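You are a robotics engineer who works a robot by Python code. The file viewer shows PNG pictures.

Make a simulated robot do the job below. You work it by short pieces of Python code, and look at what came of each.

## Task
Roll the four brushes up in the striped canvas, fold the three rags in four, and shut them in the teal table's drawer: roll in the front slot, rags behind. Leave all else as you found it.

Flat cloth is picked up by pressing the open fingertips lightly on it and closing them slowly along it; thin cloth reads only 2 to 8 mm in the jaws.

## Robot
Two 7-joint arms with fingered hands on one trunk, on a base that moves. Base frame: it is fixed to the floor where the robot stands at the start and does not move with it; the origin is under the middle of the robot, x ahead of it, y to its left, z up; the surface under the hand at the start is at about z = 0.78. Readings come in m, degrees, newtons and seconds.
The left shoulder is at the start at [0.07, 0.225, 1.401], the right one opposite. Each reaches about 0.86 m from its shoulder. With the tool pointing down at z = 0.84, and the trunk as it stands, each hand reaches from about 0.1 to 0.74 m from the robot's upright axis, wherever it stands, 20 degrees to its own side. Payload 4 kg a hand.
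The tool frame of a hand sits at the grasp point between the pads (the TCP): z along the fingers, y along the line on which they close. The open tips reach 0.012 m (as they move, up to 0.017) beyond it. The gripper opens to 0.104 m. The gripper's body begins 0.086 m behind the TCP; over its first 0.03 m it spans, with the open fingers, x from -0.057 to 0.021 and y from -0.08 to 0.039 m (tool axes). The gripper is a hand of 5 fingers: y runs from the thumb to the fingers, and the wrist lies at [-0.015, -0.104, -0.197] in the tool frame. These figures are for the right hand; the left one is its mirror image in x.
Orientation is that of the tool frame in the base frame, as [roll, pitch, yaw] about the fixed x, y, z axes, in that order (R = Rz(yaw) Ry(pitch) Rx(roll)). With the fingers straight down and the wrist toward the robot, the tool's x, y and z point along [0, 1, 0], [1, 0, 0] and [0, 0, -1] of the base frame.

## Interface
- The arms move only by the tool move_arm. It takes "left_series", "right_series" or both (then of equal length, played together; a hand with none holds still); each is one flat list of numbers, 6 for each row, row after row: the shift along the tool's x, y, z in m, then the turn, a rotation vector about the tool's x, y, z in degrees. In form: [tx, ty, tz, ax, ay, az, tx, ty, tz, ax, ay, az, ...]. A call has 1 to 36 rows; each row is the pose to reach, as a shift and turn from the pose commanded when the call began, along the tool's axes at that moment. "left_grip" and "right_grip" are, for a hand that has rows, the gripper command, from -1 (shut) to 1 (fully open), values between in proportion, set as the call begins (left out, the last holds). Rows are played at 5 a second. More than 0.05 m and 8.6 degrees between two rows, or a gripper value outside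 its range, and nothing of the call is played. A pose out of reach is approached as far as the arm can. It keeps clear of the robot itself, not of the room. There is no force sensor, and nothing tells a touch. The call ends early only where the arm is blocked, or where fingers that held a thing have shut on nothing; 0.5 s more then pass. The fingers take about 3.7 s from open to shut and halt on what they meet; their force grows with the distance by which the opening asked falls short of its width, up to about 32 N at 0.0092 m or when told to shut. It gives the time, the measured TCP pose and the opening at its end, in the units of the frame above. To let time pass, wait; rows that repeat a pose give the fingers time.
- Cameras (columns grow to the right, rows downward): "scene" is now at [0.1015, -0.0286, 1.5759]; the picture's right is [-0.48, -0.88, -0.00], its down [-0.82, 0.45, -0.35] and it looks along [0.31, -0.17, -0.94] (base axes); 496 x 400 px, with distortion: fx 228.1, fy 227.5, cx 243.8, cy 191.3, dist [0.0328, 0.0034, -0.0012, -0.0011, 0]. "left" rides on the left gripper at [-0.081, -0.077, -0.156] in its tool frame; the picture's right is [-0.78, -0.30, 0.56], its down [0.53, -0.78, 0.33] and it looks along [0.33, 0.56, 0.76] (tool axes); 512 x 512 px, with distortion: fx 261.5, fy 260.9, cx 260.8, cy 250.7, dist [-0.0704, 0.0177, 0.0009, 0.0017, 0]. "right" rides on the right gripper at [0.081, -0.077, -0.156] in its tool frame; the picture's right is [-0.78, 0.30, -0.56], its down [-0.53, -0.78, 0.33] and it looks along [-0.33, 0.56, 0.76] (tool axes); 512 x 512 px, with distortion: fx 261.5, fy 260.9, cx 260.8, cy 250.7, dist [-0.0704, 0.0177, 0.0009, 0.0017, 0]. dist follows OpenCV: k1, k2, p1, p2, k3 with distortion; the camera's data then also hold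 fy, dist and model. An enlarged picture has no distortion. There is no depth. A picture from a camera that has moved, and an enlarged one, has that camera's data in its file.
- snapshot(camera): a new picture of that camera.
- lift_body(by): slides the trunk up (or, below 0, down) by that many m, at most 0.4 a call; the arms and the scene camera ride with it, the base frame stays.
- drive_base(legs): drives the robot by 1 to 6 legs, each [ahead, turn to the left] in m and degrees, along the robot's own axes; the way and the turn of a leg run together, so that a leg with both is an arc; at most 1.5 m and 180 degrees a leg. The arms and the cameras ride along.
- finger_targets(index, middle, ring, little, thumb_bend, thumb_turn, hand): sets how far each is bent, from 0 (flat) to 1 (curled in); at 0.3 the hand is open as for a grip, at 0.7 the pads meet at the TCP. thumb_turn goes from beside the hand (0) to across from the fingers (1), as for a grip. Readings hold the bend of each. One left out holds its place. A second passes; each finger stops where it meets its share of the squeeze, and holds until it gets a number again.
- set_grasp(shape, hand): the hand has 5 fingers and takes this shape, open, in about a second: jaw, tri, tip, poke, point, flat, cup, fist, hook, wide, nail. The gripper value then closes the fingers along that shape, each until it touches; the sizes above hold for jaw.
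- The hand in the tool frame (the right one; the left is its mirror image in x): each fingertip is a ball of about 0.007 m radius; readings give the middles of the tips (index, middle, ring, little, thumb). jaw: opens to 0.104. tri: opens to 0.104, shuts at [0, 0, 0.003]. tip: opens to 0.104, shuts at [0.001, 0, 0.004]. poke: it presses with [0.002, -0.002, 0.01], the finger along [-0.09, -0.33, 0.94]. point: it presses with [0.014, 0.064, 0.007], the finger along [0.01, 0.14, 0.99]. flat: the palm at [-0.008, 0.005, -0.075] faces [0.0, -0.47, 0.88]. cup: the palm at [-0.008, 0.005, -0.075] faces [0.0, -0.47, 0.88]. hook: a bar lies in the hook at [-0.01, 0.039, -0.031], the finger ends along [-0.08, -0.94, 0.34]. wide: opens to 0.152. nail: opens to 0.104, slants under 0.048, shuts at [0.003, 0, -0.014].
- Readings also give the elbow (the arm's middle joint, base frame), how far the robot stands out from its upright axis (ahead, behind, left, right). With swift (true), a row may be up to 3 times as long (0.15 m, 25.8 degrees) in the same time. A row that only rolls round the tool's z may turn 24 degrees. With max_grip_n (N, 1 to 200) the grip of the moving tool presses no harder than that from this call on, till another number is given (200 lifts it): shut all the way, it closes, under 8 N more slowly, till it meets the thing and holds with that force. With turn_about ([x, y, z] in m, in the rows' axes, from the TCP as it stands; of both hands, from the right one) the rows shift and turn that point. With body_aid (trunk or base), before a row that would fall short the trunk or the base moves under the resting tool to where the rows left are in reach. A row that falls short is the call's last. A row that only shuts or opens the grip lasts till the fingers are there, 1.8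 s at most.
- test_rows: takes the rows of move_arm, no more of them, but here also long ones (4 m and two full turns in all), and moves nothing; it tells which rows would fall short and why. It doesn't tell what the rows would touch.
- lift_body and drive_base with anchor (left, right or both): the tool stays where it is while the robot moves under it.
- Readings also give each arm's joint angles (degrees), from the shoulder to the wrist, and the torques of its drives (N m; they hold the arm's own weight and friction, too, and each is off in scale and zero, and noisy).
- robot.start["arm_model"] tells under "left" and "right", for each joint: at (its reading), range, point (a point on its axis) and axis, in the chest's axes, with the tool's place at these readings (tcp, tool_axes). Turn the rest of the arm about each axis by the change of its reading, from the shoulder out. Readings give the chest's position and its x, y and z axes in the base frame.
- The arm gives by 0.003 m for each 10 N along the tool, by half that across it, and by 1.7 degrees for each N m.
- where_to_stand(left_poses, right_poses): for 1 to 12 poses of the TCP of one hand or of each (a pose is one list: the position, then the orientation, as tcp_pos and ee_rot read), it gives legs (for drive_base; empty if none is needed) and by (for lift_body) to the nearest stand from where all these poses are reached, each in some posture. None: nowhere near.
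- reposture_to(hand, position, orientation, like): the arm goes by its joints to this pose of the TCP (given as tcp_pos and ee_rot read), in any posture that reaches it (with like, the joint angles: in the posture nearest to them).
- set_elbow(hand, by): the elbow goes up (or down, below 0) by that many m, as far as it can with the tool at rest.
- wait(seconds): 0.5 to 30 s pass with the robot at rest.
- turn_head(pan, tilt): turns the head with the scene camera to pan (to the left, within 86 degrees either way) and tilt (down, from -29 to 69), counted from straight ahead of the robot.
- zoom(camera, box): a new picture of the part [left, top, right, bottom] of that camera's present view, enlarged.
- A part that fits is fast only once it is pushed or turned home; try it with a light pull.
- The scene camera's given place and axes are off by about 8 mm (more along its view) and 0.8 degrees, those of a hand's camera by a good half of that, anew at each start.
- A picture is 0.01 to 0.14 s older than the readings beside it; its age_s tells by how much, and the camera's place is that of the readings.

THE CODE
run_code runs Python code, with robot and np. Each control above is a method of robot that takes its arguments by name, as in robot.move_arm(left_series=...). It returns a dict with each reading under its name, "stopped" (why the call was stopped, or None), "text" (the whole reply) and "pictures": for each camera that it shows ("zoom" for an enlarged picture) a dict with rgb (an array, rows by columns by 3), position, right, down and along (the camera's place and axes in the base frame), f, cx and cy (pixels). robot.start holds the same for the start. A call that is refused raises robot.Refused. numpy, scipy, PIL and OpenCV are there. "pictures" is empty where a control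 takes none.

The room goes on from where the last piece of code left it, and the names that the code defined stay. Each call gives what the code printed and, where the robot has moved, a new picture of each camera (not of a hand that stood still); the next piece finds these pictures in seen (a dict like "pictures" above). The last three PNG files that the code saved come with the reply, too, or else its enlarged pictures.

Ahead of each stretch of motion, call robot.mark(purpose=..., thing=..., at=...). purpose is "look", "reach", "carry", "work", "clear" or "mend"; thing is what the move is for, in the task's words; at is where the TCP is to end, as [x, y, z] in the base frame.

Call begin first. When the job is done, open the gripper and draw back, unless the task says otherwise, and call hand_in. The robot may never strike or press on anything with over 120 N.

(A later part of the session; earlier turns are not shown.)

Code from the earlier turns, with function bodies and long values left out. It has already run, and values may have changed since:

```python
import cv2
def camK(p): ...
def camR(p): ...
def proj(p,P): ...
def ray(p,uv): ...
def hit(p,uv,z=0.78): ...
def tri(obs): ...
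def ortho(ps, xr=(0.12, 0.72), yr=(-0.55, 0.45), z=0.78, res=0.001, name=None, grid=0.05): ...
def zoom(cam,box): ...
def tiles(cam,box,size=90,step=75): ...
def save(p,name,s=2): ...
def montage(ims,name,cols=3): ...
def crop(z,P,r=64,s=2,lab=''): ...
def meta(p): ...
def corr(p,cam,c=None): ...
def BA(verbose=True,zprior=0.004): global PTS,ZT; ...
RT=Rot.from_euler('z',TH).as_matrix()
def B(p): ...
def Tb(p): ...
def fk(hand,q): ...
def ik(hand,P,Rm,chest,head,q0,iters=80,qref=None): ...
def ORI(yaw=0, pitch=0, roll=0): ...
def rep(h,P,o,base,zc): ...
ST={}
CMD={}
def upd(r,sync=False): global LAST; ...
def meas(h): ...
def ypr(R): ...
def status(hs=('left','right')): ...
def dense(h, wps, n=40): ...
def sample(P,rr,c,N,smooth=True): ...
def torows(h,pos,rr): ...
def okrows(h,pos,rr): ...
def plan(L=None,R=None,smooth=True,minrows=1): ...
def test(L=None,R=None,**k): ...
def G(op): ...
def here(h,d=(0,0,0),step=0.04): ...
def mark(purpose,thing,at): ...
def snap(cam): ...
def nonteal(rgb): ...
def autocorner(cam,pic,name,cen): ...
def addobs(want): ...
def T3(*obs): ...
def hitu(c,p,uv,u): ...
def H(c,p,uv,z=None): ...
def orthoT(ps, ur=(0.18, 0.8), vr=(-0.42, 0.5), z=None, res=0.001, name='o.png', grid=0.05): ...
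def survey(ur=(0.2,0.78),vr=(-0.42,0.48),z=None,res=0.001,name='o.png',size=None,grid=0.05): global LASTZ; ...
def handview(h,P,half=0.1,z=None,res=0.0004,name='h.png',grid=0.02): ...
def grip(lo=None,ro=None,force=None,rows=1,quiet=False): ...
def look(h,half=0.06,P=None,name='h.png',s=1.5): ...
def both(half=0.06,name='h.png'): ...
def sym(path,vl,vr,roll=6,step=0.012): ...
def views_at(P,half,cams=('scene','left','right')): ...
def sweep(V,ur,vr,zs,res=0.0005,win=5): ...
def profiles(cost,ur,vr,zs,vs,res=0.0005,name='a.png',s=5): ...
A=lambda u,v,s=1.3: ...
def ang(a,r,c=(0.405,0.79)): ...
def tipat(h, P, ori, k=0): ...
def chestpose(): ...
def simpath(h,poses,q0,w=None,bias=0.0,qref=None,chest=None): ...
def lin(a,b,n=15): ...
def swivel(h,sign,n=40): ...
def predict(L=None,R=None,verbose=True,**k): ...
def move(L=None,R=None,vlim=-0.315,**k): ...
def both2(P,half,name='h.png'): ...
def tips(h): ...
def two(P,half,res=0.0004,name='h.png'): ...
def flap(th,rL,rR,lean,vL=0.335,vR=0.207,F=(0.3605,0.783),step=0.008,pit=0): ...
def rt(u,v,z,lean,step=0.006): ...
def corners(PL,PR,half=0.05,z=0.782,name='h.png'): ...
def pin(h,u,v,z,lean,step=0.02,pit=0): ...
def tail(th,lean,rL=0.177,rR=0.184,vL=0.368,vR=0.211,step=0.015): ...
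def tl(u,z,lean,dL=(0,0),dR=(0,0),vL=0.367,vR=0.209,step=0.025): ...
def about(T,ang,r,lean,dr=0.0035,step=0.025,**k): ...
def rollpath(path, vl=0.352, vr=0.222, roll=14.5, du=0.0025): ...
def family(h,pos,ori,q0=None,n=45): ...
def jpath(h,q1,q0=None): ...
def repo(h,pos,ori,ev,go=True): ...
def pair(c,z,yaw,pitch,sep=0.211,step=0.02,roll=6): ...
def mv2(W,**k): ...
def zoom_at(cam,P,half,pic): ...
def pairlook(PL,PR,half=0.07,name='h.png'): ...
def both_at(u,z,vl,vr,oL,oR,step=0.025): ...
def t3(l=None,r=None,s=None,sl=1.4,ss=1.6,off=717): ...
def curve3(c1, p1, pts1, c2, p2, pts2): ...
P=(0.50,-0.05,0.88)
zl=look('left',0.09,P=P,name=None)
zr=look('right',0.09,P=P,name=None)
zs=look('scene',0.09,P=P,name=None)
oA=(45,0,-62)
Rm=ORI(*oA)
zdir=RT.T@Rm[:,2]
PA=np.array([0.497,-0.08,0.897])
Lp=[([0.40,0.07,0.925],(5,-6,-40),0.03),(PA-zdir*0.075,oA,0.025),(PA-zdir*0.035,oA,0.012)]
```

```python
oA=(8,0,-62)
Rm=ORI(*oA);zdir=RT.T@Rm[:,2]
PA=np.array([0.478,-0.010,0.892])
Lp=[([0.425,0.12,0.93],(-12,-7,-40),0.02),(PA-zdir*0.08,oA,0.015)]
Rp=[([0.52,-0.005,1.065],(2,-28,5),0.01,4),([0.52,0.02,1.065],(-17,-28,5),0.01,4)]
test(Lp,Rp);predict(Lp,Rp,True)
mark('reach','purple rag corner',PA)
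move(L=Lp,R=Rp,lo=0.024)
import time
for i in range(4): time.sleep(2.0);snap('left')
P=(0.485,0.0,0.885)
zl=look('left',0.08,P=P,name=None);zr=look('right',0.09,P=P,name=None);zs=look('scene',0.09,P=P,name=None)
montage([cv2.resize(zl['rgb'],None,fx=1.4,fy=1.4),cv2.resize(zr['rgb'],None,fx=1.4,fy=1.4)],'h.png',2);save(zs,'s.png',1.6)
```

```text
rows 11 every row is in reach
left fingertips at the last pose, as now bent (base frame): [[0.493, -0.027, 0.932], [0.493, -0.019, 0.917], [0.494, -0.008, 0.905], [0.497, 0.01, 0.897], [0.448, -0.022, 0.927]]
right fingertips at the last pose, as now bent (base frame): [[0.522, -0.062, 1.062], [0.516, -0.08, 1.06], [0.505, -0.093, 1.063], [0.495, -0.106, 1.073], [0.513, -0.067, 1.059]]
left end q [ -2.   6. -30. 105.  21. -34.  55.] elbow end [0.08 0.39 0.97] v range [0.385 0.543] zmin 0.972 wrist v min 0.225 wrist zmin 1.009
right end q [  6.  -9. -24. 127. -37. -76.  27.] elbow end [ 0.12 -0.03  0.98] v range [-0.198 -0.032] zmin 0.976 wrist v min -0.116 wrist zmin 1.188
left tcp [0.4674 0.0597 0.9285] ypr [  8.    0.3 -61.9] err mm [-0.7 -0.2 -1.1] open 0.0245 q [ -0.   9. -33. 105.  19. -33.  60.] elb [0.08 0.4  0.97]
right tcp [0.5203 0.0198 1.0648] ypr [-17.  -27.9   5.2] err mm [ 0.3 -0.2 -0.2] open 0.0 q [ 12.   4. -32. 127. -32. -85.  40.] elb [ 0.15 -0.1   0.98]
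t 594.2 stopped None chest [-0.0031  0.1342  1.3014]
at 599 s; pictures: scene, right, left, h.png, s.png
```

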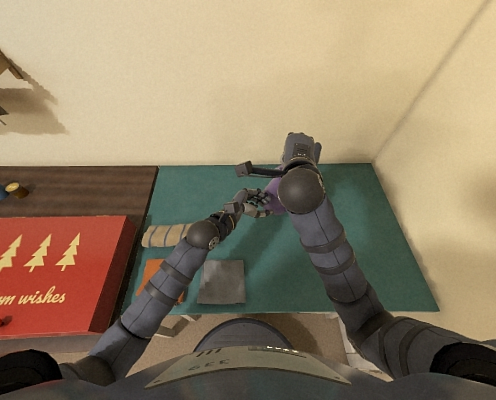

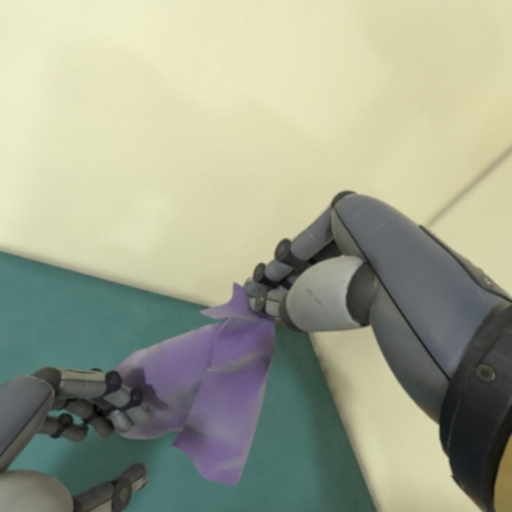

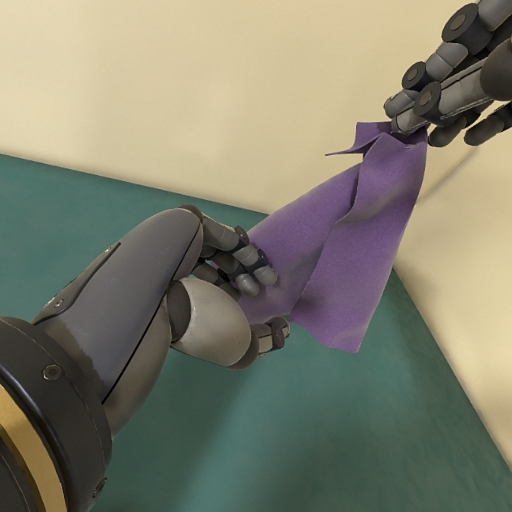

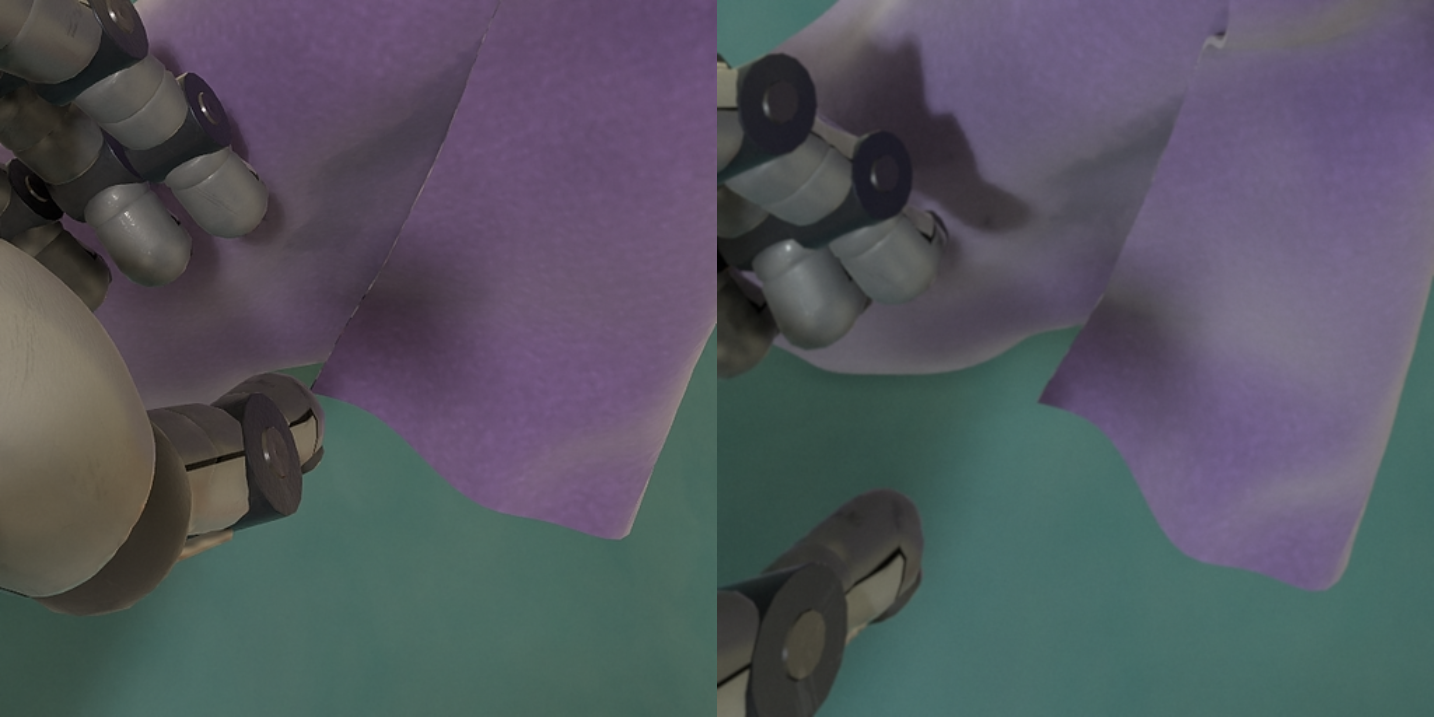

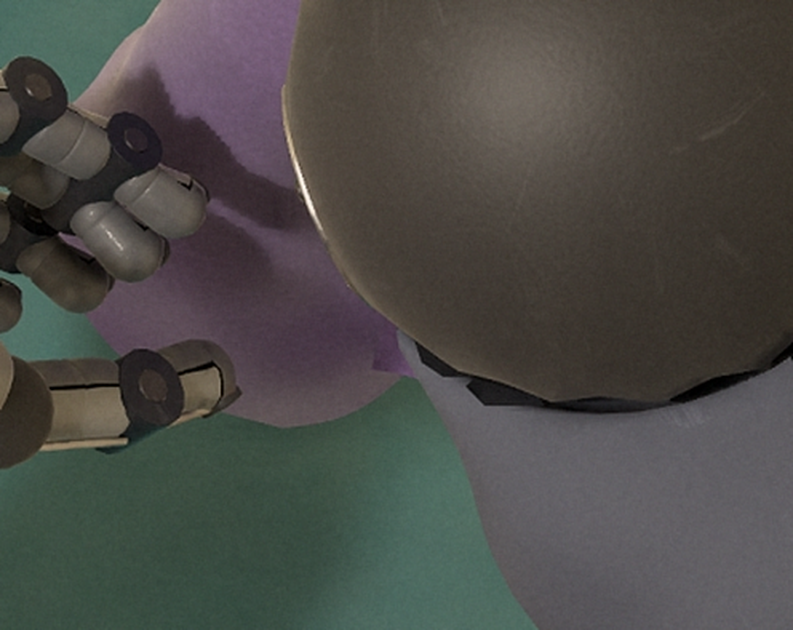

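```python
status()
print('P3',t3((311,390),(1039,402),(373,369)),t3((311,390),(1039,402),None))
for o in curve3('left',zl,np.array([(330,355),(360,305),(400,230),(450,120)])/1.4,'right',zr,(np.array([(1039,402),(1085,325),(1110,280),(1150,175),(1185,95),(1203,45)])-[717,0])/1.4):print('edge',o)
for o in curve3('left',zl,np.array([(370,410),(420,455),(490,509),(620,539)])/1.4,'right',zr,(np.array([(1039,402),(1100,427),(1135,480),(1175,545),(1210,562),(1280,578),(1325,590),(1345,570)])-[717,0])/1.4):print('bottom',o)
print(tips('left').round(4))
zl2=look('left',0.08,P=P,name=None);zr2=look('right',0.09,P=P,name=None)
montage([cv2.resize(zl2['rgb'],None,fx=1.4,fy=1.4),cv2.resize(zr2['rgb'],None,fx=1.4,fy=1.4)],'h.png',2)
```

```text
left tcp [0.4674 0.0597 0.9285] ypr [  8.    0.3 -61.9] err mm [-0.7 -0.2 -1.1] open 0.0245 q [ -0.   9. -33. 105.  19. -33.  60.] elb [0.08 0.4  0.97]
right tcp [0.5203 0.0198 1.0648] ypr [-17.  -27.9   5.2] err mm [ 0.3 -0.2 -0.2] open 0.0 q [ 12.   4. -32. 127. -32. -85.  40.] elb [ 0.15 -0.1   0.98]
t 594.2 stopped None chest [-0.0031  0.1342  1.3014]
P3 (array([0.4803, 0.0063, 0.8742]), [0.0012, 0.0011, 0.0004]) (array([0.4792, 0.0082, 0.8771]), [0.001, 0.001])
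edge (array([ 0.4929, -0.0043,  0.8697]), 0.0)
edge (array([ 0.495 , -0.0012,  0.8895]), 0.0)
edge (array([0.4957, 0.0067, 0.9184]), 0.0)
edge (array([0.5007, 0.013 , 0.9481]), 0.0)
bottom (array([ 0.4727, -0.0007,  0.8833]), 0.0)
bottom (array([ 0.4631, -0.0111,  0.8826]), 0.0002)
bottom (array([ 0.4489, -0.0198,  0.8889]), 0.0)
bottom (array([ 0.4388, -0.0424,  0.8986]), 0.0002)
[[0.4885 0.0556 0.9317]
 [0.4859 0.0638 0.9177]
 [0.4856 0.0753 0.905 ]
 [0.4856 0.0938 0.8962]
 [0.4474 0.0546 0.927 ]]
at 599 s; pictures: h.png
```

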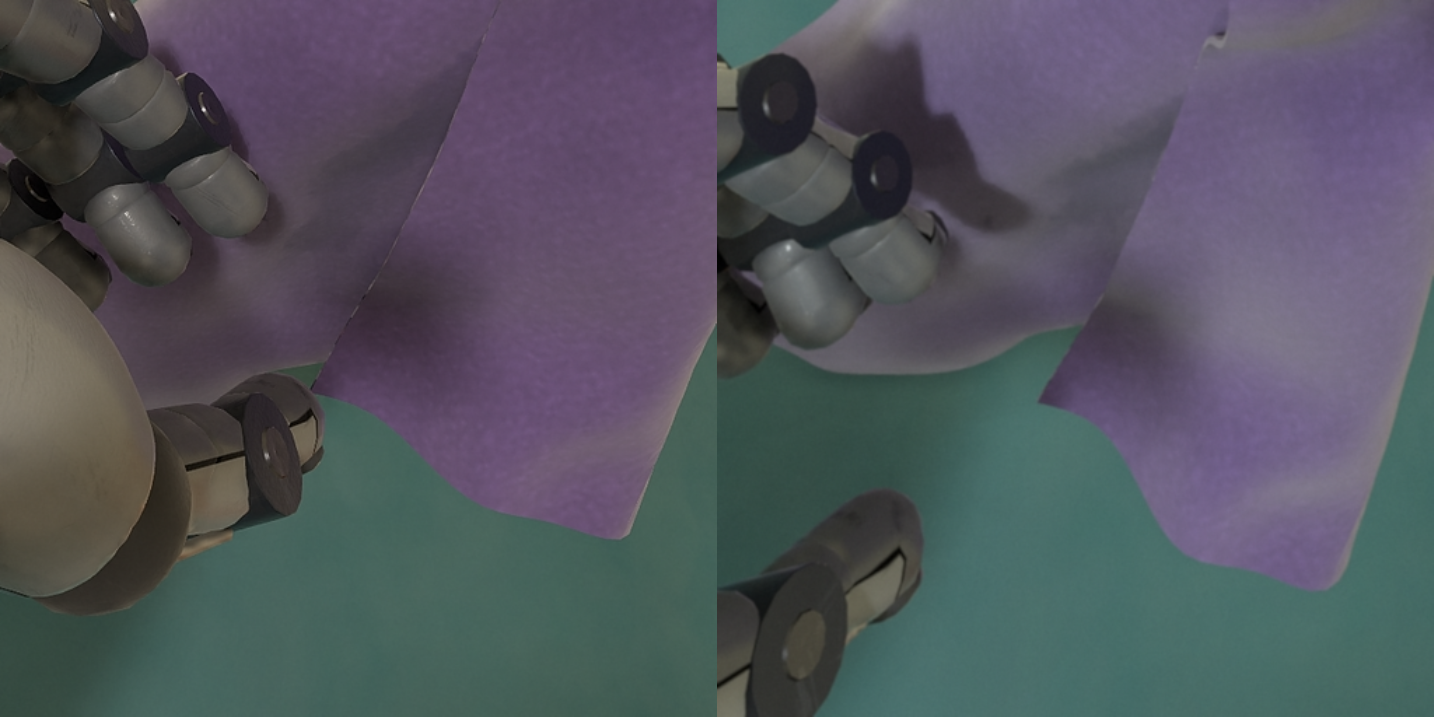

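```python
oA=(10,0,-62)
PA=np.array([0.485,-0.006,0.894])
move(L=[([0.481,0.025,0.908],oA,0.014),(PA,oA,0.008)],quiet=True)
print(tips('left').round(4))
for i in range(2): time.sleep(1.5);snap('left')
zl=look('left',0.06,P=P,name=None);zr=look('right',0.07,P=P,name=None)
montage([cv2.resize(zl['rgb'],None,fx=1.4,fy=1.4),cv2.resize(zr['rgb'],None,fx=1.4,fy=1.4)],'h.png',2)
```

```text
[[ 0.5057 -0.0092  0.8954]
 [ 0.5028 -0.0011  0.8814]
 [ 0.5022  0.0104  0.8687]
 [ 0.5015  0.0288  0.8599]
 [ 0.4647 -0.0117  0.8907]]
at 602 s; pictures: scene, left, h.png
```

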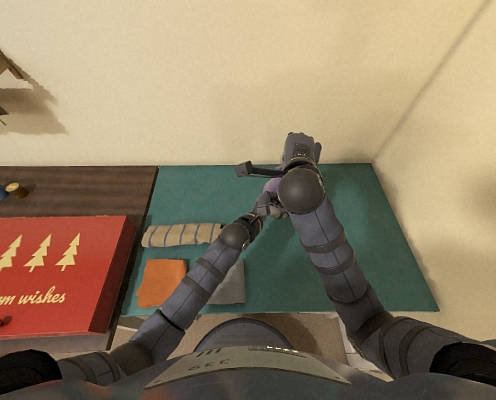

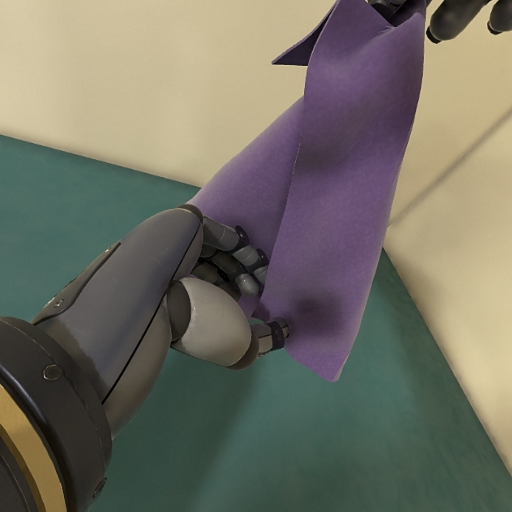

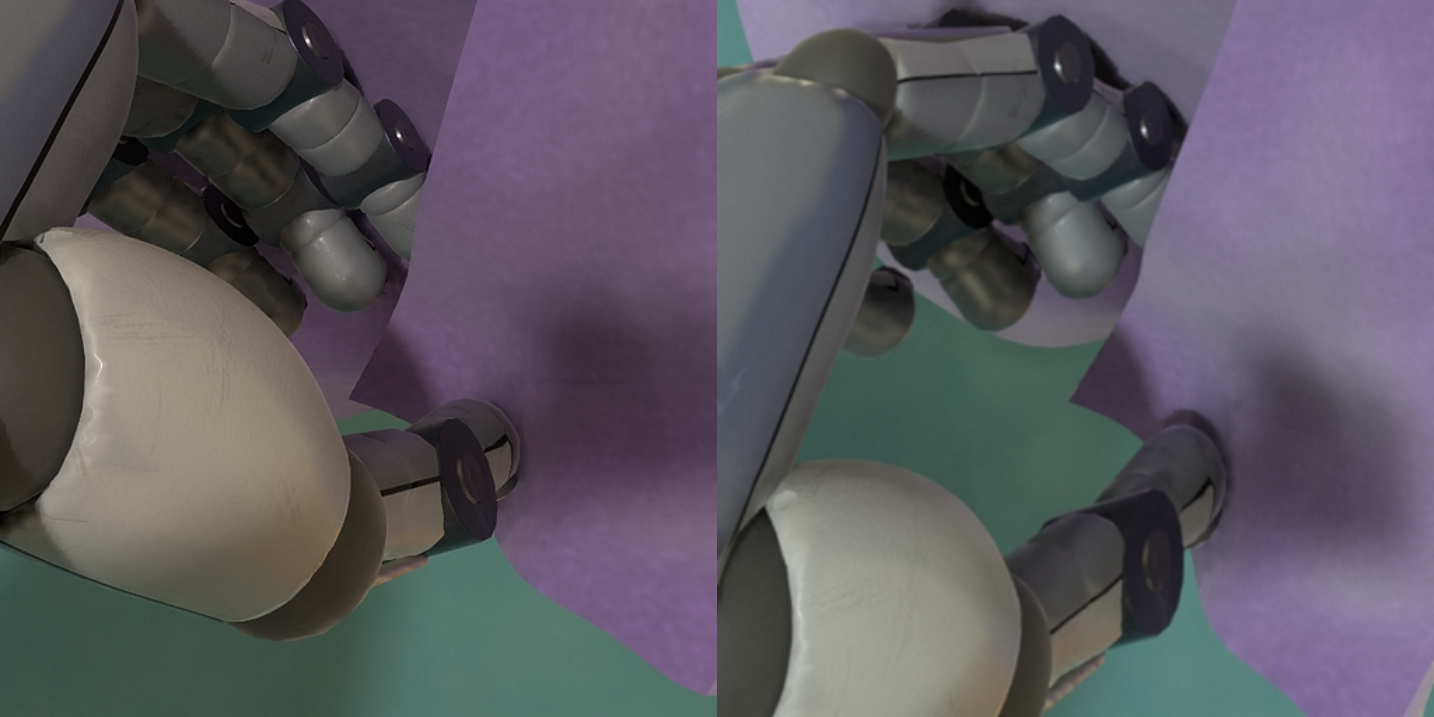

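```python
move(L=[(PA+[-0.004,-0.005,0.001],oA,0.002)],lo=0,force=12,minrows=5,quiet=True)
grip(0,None,12,rows=2)
zl=look('left',0.06,P=P,name=None);zr=look('right',0.07,P=P,name=None)
montage([cv2.resize(zl['rgb'],None,fx=1.4,fy=1.4),cv2.resize(zr['rgb'],None,fx=1.4,fy=1.4)],'h.png',2)
```

```text
left open 0.0 err [-0.2  0.7 -0.8] tips [[-6.2, 2.2, 3.7], [10.4, 0.2, 4.1], [28.0, -1.2, 0.2], [42.5, 1.6, -11.6], [2.0, -5.4, 2.4]] t 604.9
at 605 s; pictures: scene, left, h.png
```

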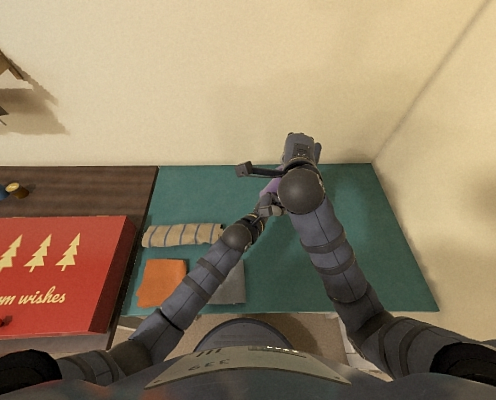

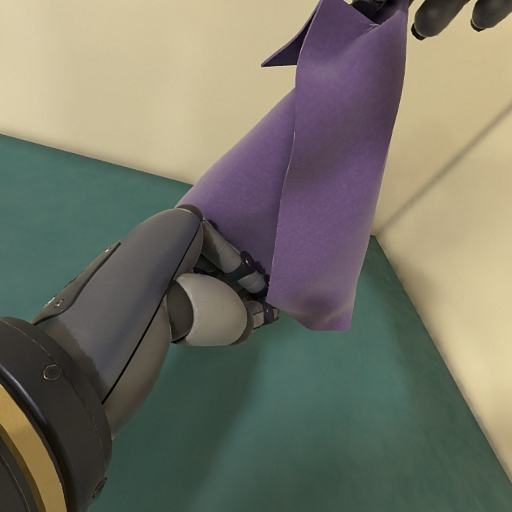

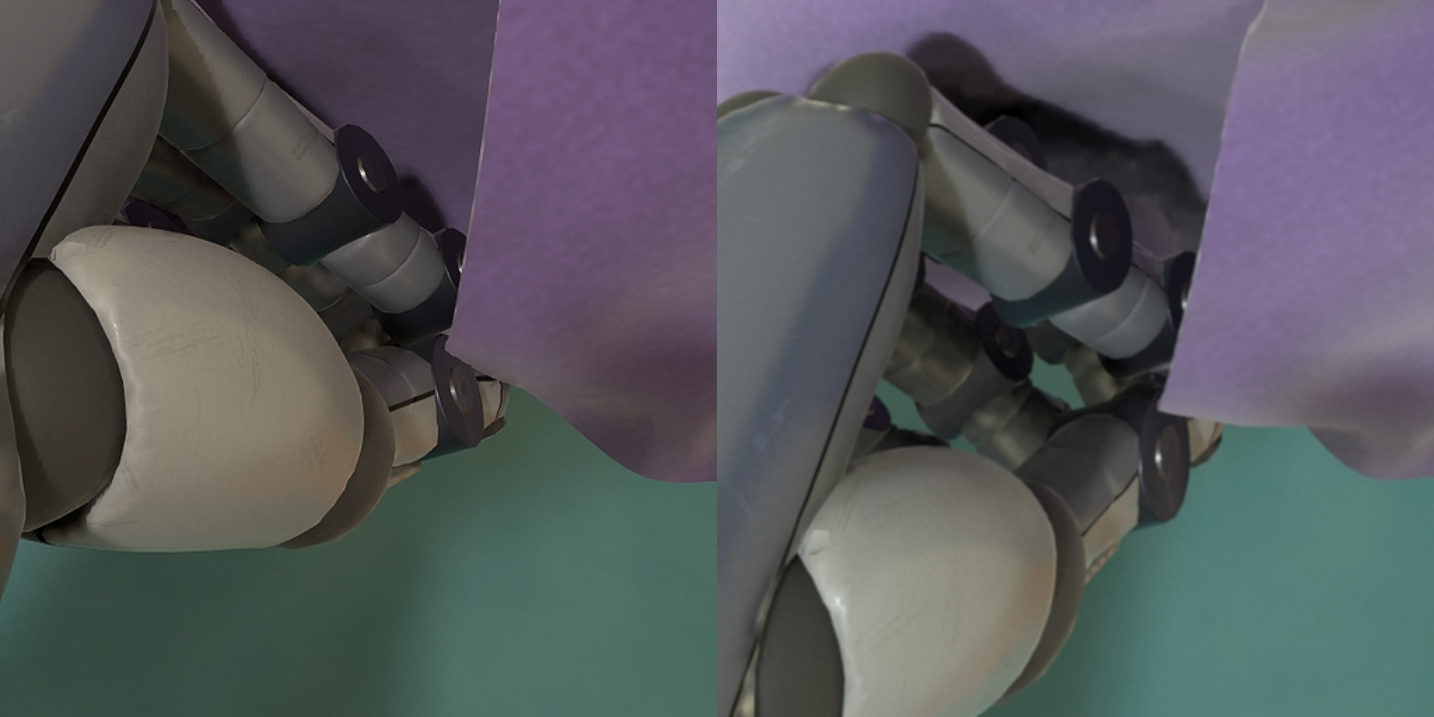

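```python
mark('work','spread the purple rag',(0.56,0.075,1.04))
Lp=[([0.478,0.03,0.905],(8,-3,-54),0.012)];Rp=[([0.523,0.0,1.062],(-15,-26,9),0.012)]
move(L=Lp,R=Rp,quiet=True)
print(np.array(ST['left_fingertips'])*1000)
PL=Tb(CMD['left'][0])
zl=look('left',0.06,P=PL,name=None);zr=look('right',0.08,P=PL,name=None)
montage([cv2.resize(zl['rgb'],None,fx=1.4,fy=1.4),cv2.resize(zr['rgb'],None,fx=1.4,fy=1.4)],'h.png',2)
```

```text
[[ -6.2   2.2   3.7]
 [ 10.8   1.8   4. ]
 [ 28.   -1.2   0.2]
 [ 42.5   1.6 -11.6]
 [  2.   -5.4   2.4]]
at 609 s; pictures: scene, right, left, h.png
```

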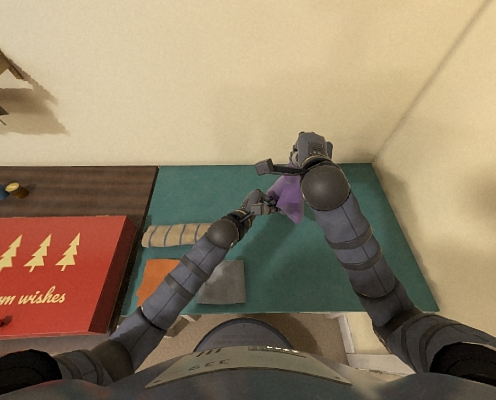

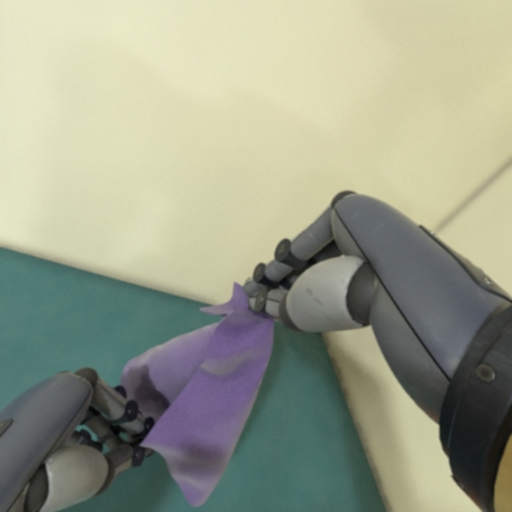

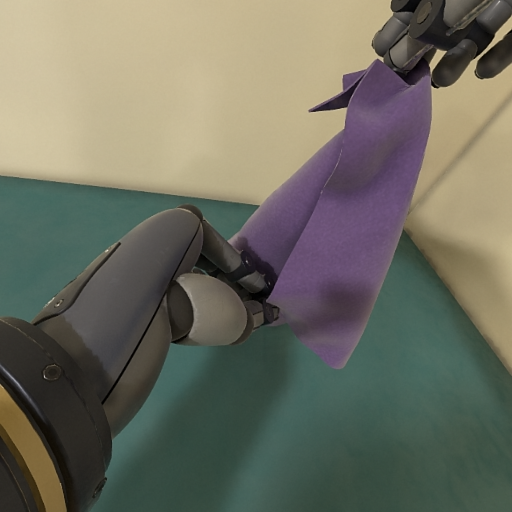

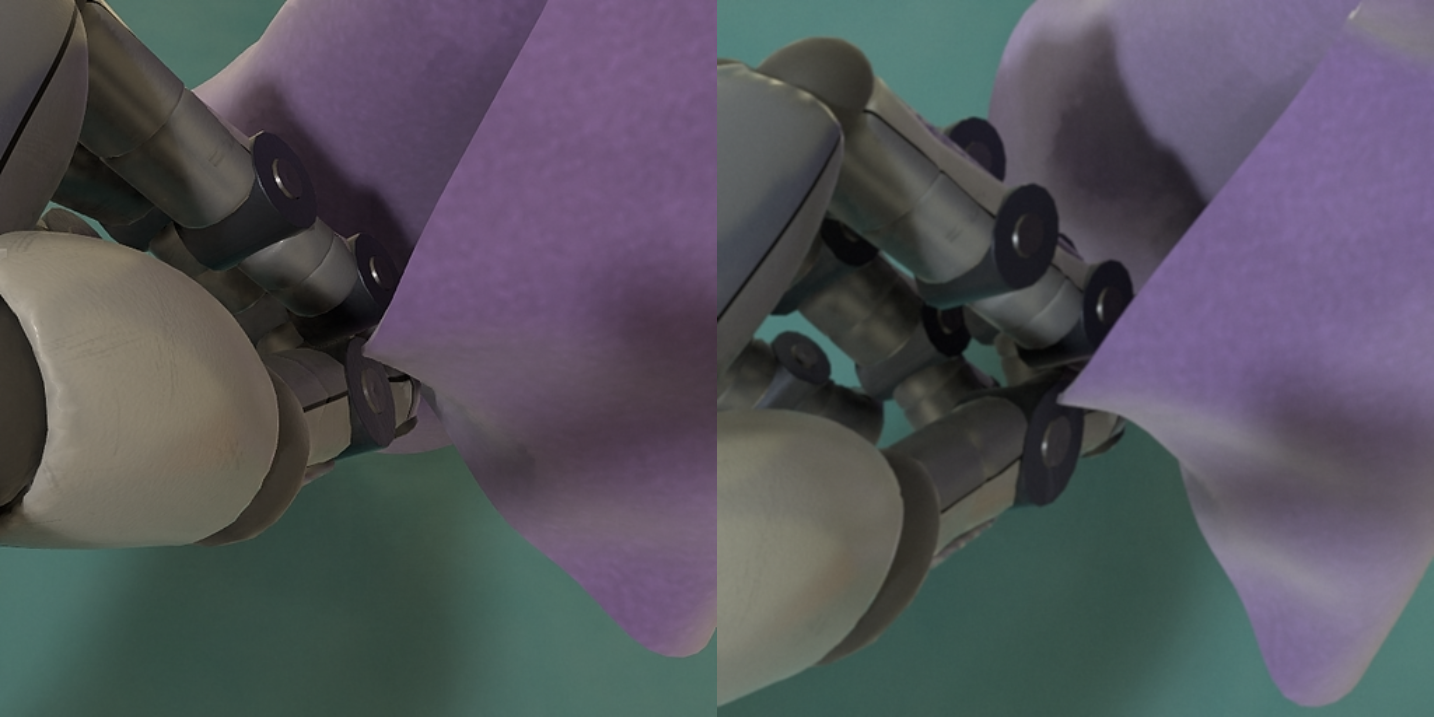

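```python
Lp=[];Rp=[]
for a,D,oL,oR in ((35,(0.535,-0.035,1.06),(5,-7,-45),(-13,-24,14)),(62,(0.55,-0.072,1.055),(2,-12,-34),(-11,-22,18)),(90,(0.56,-0.092,1.048),(0,-16,-24),(-10,-20,20))):
    D=np.array(D);du=-0.03*(1-a/90)
    Lp.append((D+[du,0,0]+0.165*np.array([0,np.sin(np.radians(a)),-np.cos(np.radians(a))]),oL,0.02));Rp.append((D,oR,0.02))
predict(Lp,Rp,True)
move(L=Lp,R=Rp)
for i in range(3): time.sleep(1.8);snap('left')
P=(0.565,-0.02,0.92)
zl=look('left',0.18,P=P,name=None);zr=look('right',0.18,P=P,name=None);zs=look('scene',0.19,P=P,name=None)
montage([cv2.resize(zl['rgb'],None,fx=1.4,fy=1.4),cv2.resize(zr['rgb'],None,fx=1.4,fy=1.4)],'h.png',2);save(zs,'s.png',1.6)
```

```text
left end q [ 31.   6. -43. 108.   2. -73.  55.] elbow end [0.25 0.38 1.03] v range [0.38  0.402] zmin 0.975 wrist v min 0.167 wrist zmin 1.007
right end q [ 12.  29.  -8. 121.  21. -66.  37.] elbow end [ 0.14 -0.25  1.02] v range [-0.247 -0.162] zmin 0.992 wrist v min -0.144 wrist zmin 1.182
left tcp [0.5597 0.0732 1.0465] ypr [ -0.1 -15.7 -24. ] err mm [-0.3  0.2 -1.5] open 0.0 q [ 36.  10. -48. 108.   5. -73.  62.] elb [0.27 0.4  1.04]
right tcp [ 0.5602 -0.0919  1.0476] ypr [-10.1 -20.1  19.7] err mm [ 0.2  0.1 -0.4] open 0.0 q [ 12.  28.  -8. 122.  20. -66.  37.] elb [ 0.14 -0.25  1.02]
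t 611.9 stopped None chest [-0.003   0.1344  1.3021]
at 615 s; pictures: scene, right, left, h.png, s.png
```

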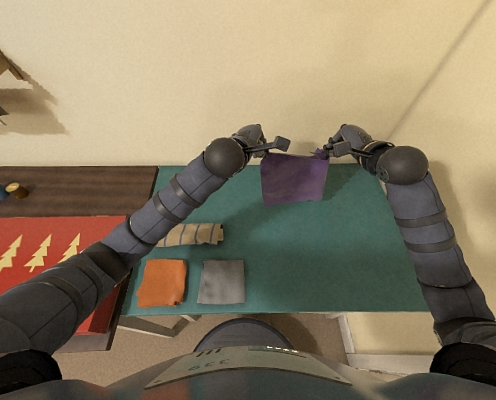

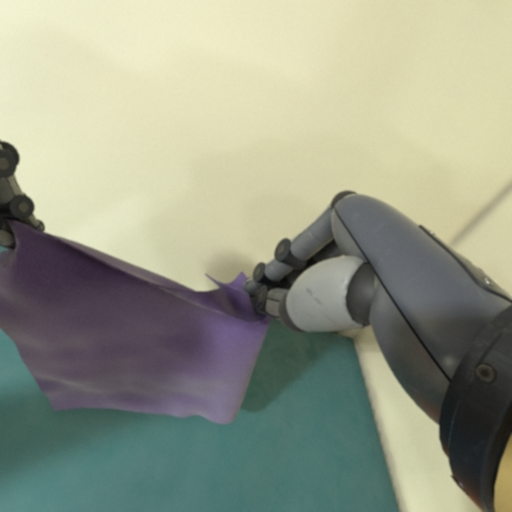

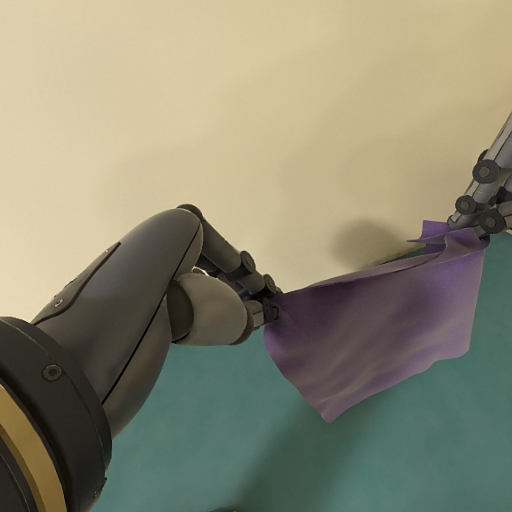

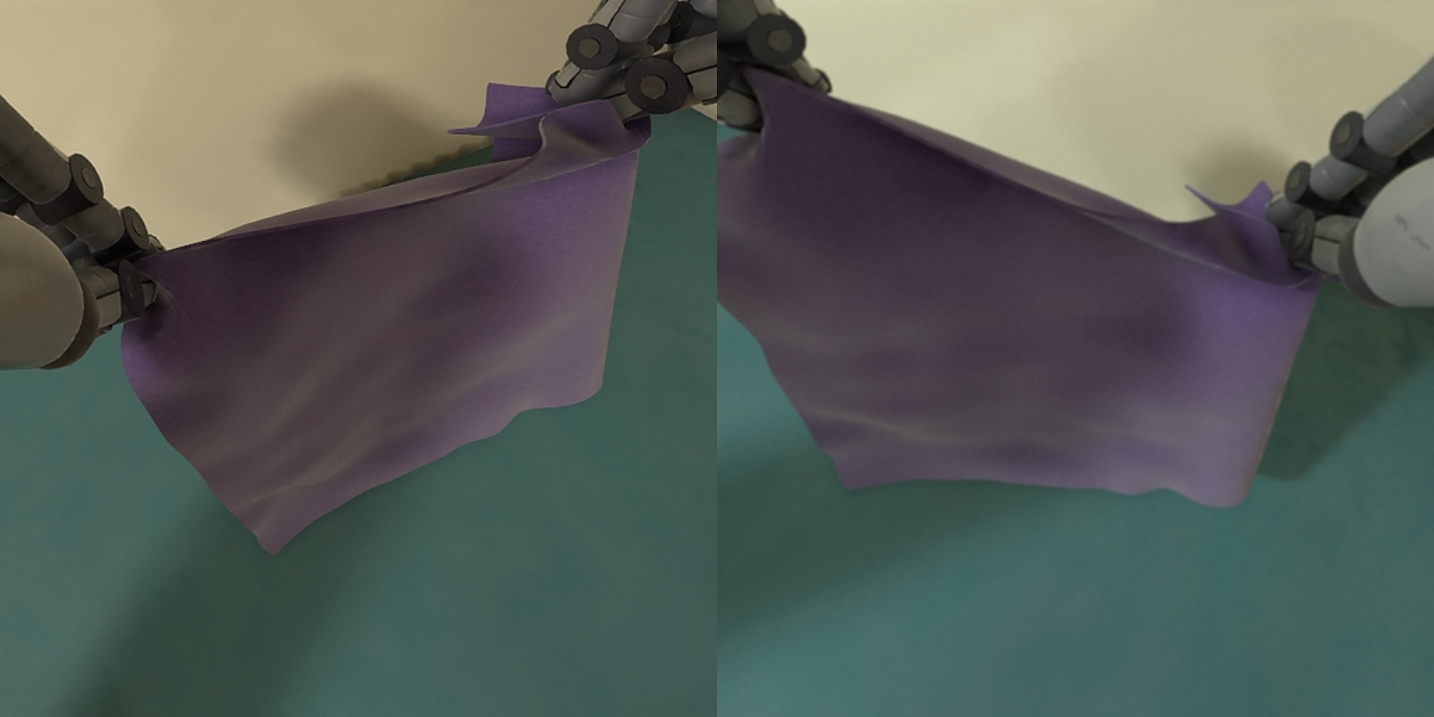

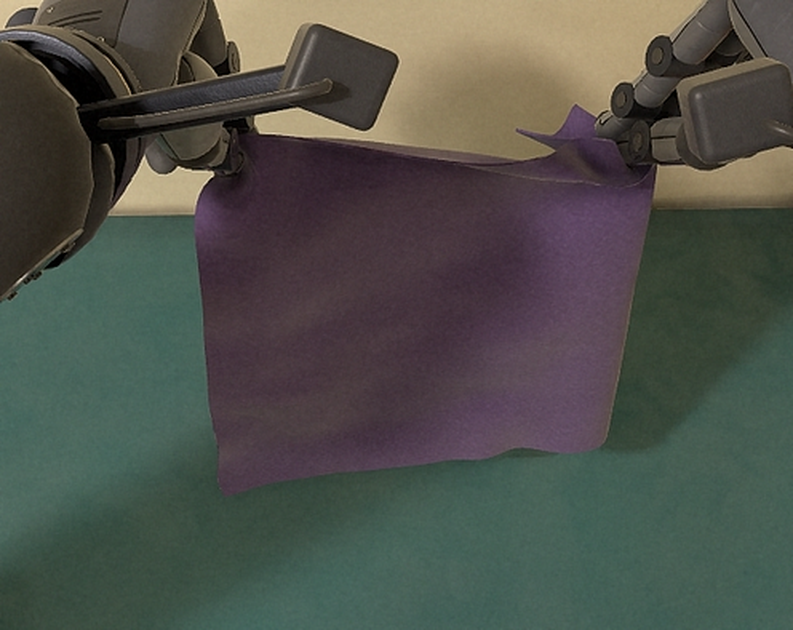

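```python
print('BL',t3((273,554),(848,488),(222,494)))
print('BR',t3((597,395),(1235,507),(600,450)))
print('Zfold',t3((487,83),(1266,181),(578,105)),'P1',t3((448,131),(1187,186),(516,129)))
Rp=[([0.57,-0.092,1.04],(-35,-8,20),0.015),([0.58,-0.092,1.03],(-62,5,20),0.015)]
Lp=[([0.57,0.073,1.045],(0,-16,-24),0.015),([0.58,0.073,1.043],(0,-16,-24),0.015)]
Lb=[([0.47,0.074,0.935],(-4,-12,-22),0.048),([0.36,0.074,0.842],(-8,-6,-20),0.045),([0.32,0.074,0.802],(-10,-3,-18),0.025)]
Rb=[([0.475,-0.091,0.915],(-62,8,18),0.048),([0.385,-0.091,0.835],(-62,8,14),0.045),([0.345,-0.091,0.802],(-62,8,10),0.025)]
test(Lp+Lb,Rp+Rb);predict(Lp+Lb,Rp+Rb,True)
```

```text
BL (array([0.5269, 0.0594, 0.8245]), [0.0007, 0.0014, 0.0014])
BR (array([ 0.5374, -0.129 ,  0.8446]), [0.0018, 0.0007, 0.0019])
Zfold (array([ 0.5967, -0.0823,  1.0289]), [0.0007, 0.0006, 0.0001]) P1 (array([ 0.577 , -0.0512,  1.034 ]), [0.0004, 0.0008, 0.0005])
rows 22 every row is in reach
left fingertips at the last pose, as now bent (base frame): [[0.327, 0.012, 0.8], [0.332, 0.027, 0.794], [0.336, 0.044, 0.793], [0.343, 0.061, 0.8], [0.323, 0.022, 0.798]]
right fingertips at the last pose, as now bent (base frame): [[0.333, -0.146, 0.799], [0.315, -0.152, 0.794], [0.298, -0.156, 0.797], [0.283, -0.164, 0.806], [0.324, -0.143, 0.8]]
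left end q [  4.  19. -65. 109. -17. -58.  70.] elbow end [0.1  0.45 0.99] v range [0.4   0.453] zmin 0.986 wrist v min 0.167 wrist zmin 0.979
right end q [-20.  10. -16. 119. -24. -83.  84.] elbow end [-0.03 -0.14  0.99] v range [-0.239 -0.117] zmin 0.974 wrist v min -0.139 wrist zmin 1.006
at 615 s; pictures: scene
```

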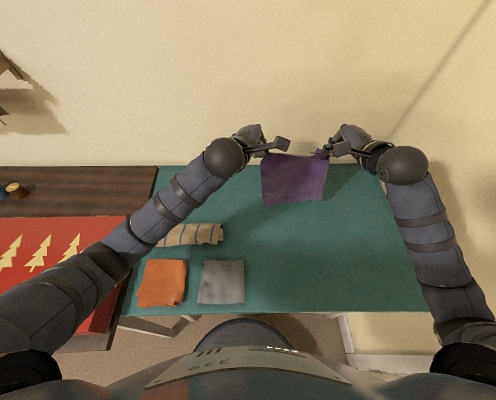

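```python
Rp=[([0.57,-0.092,1.035],(-35,-8,20),0.015),([0.58,-0.092,1.02],(-62,5,20),0.015)]
Lp=[([0.57,0.073,1.04],(0,-13,-24),0.015),([0.58,0.073,1.03],(0,-10,-24),0.015)]
move(L=Lp,R=Rp)
for i in range(3): time.sleep(1.8);snap('left')
P=(0.58,-0.03,0.90)
zl=look('left',0.18,P=P,name=None);zr=look('right',0.18,P=P,name=None);zs=look('scene',0.19,P=P,name=None)
montage([cv2.resize(zl['rgb'],None,fx=1.4,fy=1.4),cv2.resize(zr['rgb'],None,fx=1.4,fy=1.4)],'h.png',2);save(zs,'s.png',1.6)
```

```text
left tcp [0.5799 0.0731 1.0288] ypr [  0. -10. -24.] err mm [-0.1  0.1 -1.2] open 0.0 q [ 38.   9. -47. 100.  11. -72.  60.] elb [0.28 0.39 1.05]
right tcp [ 0.5801 -0.092   1.0197] ypr [-61.9   4.9  19.9] err mm [ 0.1  0.  -0.3] open 0.0 q [  28.   12.  -18.  107.   -8. -106.   80.] elb [ 0.24 -0.16  1.03]
t 616.9 stopped None chest [-0.003   0.1341  1.3017]
at 617 s; pictures: scene, right, left, h.png, s.png
```

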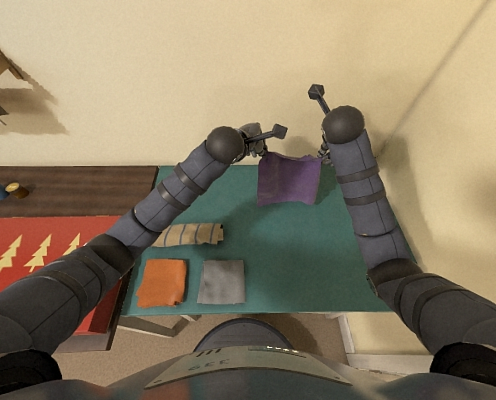

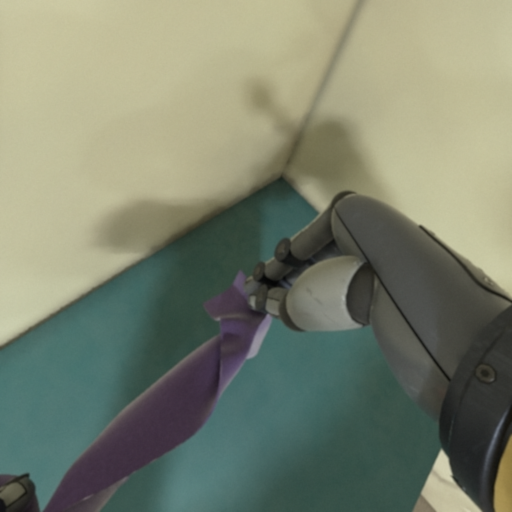

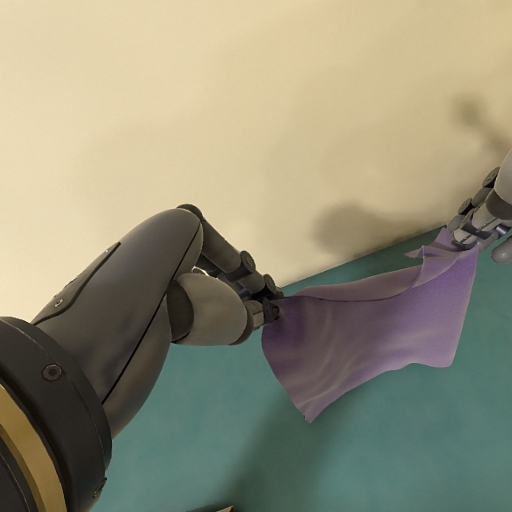

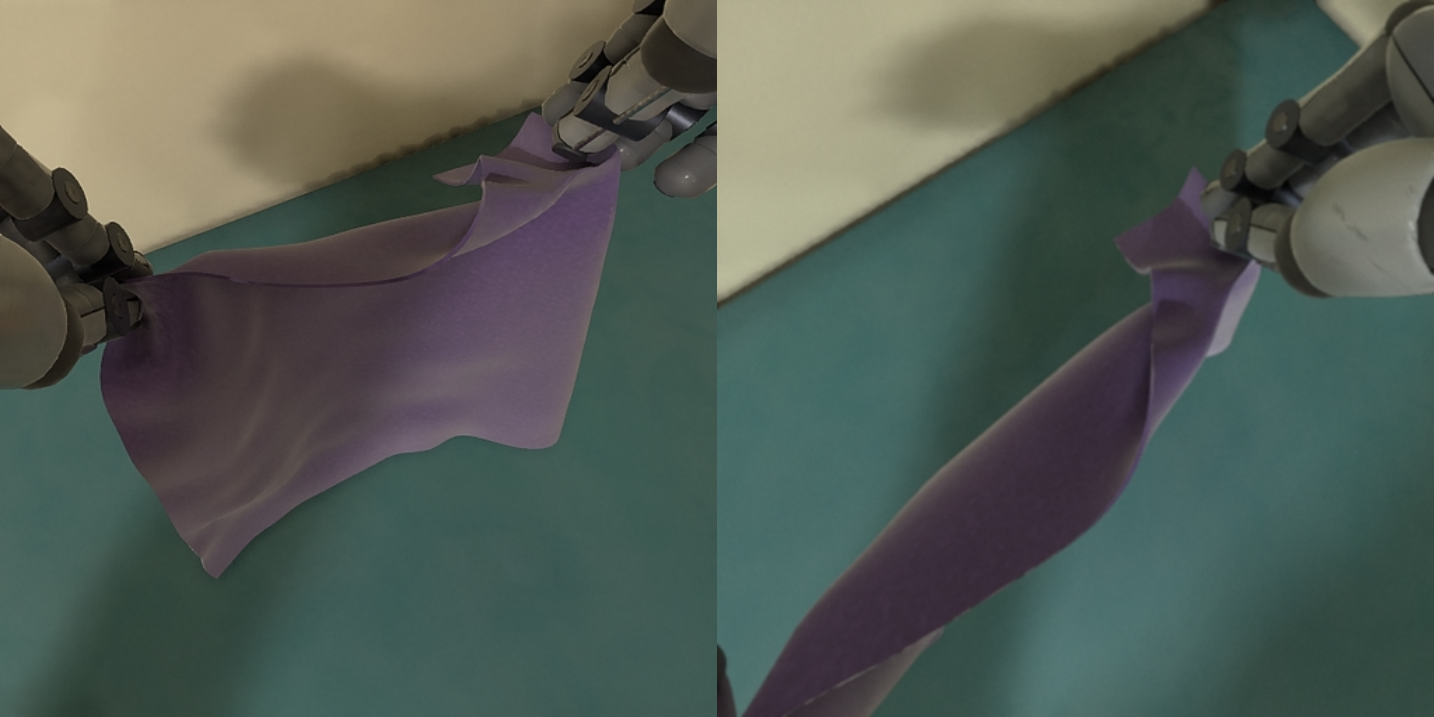

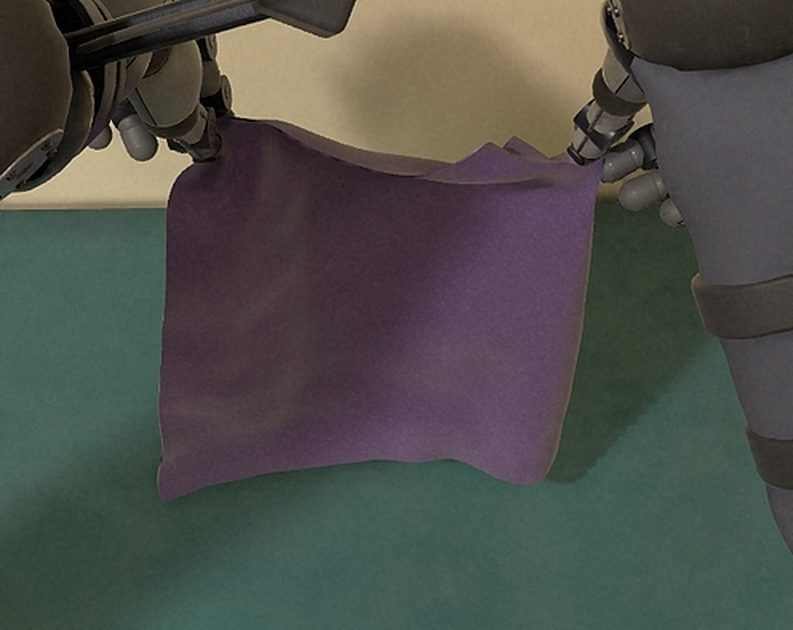

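```python
Lp=[];Rp=[]
for a,Lc,oL,oR in ((65,(0.555,0.085,1.065),(0,-15,-15),(-45,2,28)),(38,(0.53,0.10,1.095),(0,-22,-4),(-25,0,42)),(14,(0.51,0.11,1.105),(0,-26,5),(-10,0,55))):
    Lc=np.array(Lc);Lp.append((Lc,oL,0.02));Rp.append((Lc+0.168*np.array([0,-np.sin(np.radians(a)),-np.cos(np.radians(a))]),oR,0.02))
print(Rp[-1])
test(Lp,Rp);predict(Lp,Rp,True)
```

```text
(array([0.51  , 0.0694, 0.942 ]), (-10, 0, 55), 0.02)
rows 12 every row is in reach
left fingertips at the last pose, as now bent (base frame): [[0.524, 0.016, 1.101], [0.525, 0.033, 1.102], [0.524, 0.05, 1.106], [0.522, 0.065, 1.119], [0.518, 0.025, 1.1]]
right fingertips at the last pose, as now bent (base frame): [[0.519, -0.011, 0.946], [0.515, -0.02, 0.929], [0.509, -0.033, 0.919], [0.505, -0.051, 0.914], [0.512, -0.014, 0.94]]
left end q [  46.    6.  -64.  117.  -15. -107.   57.] elbow end [0.31 0.38 1.08] v range [0.376 0.394] zmin 1.053 wrist v min 0.108 wrist zmin 1.191
right end q [  4.  25. -24. 109.  36. -39.  55.] elbow end [ 0.11 -0.22  1.  ] v range [-0.223 -0.161] zmin 0.995 wrist v min -0.089 wrist zmin 1.043
at 617 s; pictures: scene
```

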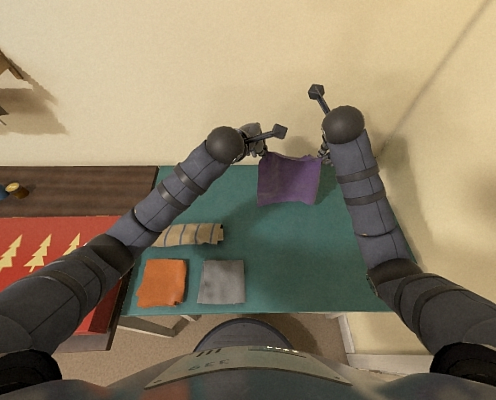

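```python
Lp=[(w[0],o,0.02) for w,o in zip(Lp,((0,-16,-19),(0,-24,-14),(0,-30,-10)))]
mark('mend','purple rag',Rp[-1][0])
move(L=Lp,R=Rp,quiet=True)
PR=Tb(CMD['right'][0])
move(R=[(PR+[0,-0.002,0.001],None,0.0006),(PR+[-0.008,-0.05,0.012],(-10,0,57),0.012),(PR+[-0.012,-0.085,0.012],(-10,0,58),0.015)],ro=0.026)
for i in range(3): time.sleep(1.8);snap('left')
P=(0.51,0.08,0.93)
zl=look('left',0.16,P=P,name=None);zr=look('right',0.16,P=P,name=None);zs=look('scene',0.17,P=P,name=None)
montage([cv2.resize(zl['rgb'],None,fx=1.4,fy=1.4),cv2.resize(zr['rgb'],None,fx=1.4,fy=1.4)],'h.png',2);save(zs,'s.png',1.6)
```

```text
right tcp [ 0.498  -0.0156  0.9539] ypr [-10.2  -0.2  58.2] err mm [-0.   0.  -0.1] open 0.0242 q [ -1.  40. -19. 110.  58. -30.  46.] elb [ 0.08 -0.3   1.05]
t 624.3 stopped None chest [-0.0031  0.1342  1.3019]
at 625 s; pictures: scene, right, left, h.png, s.png
```

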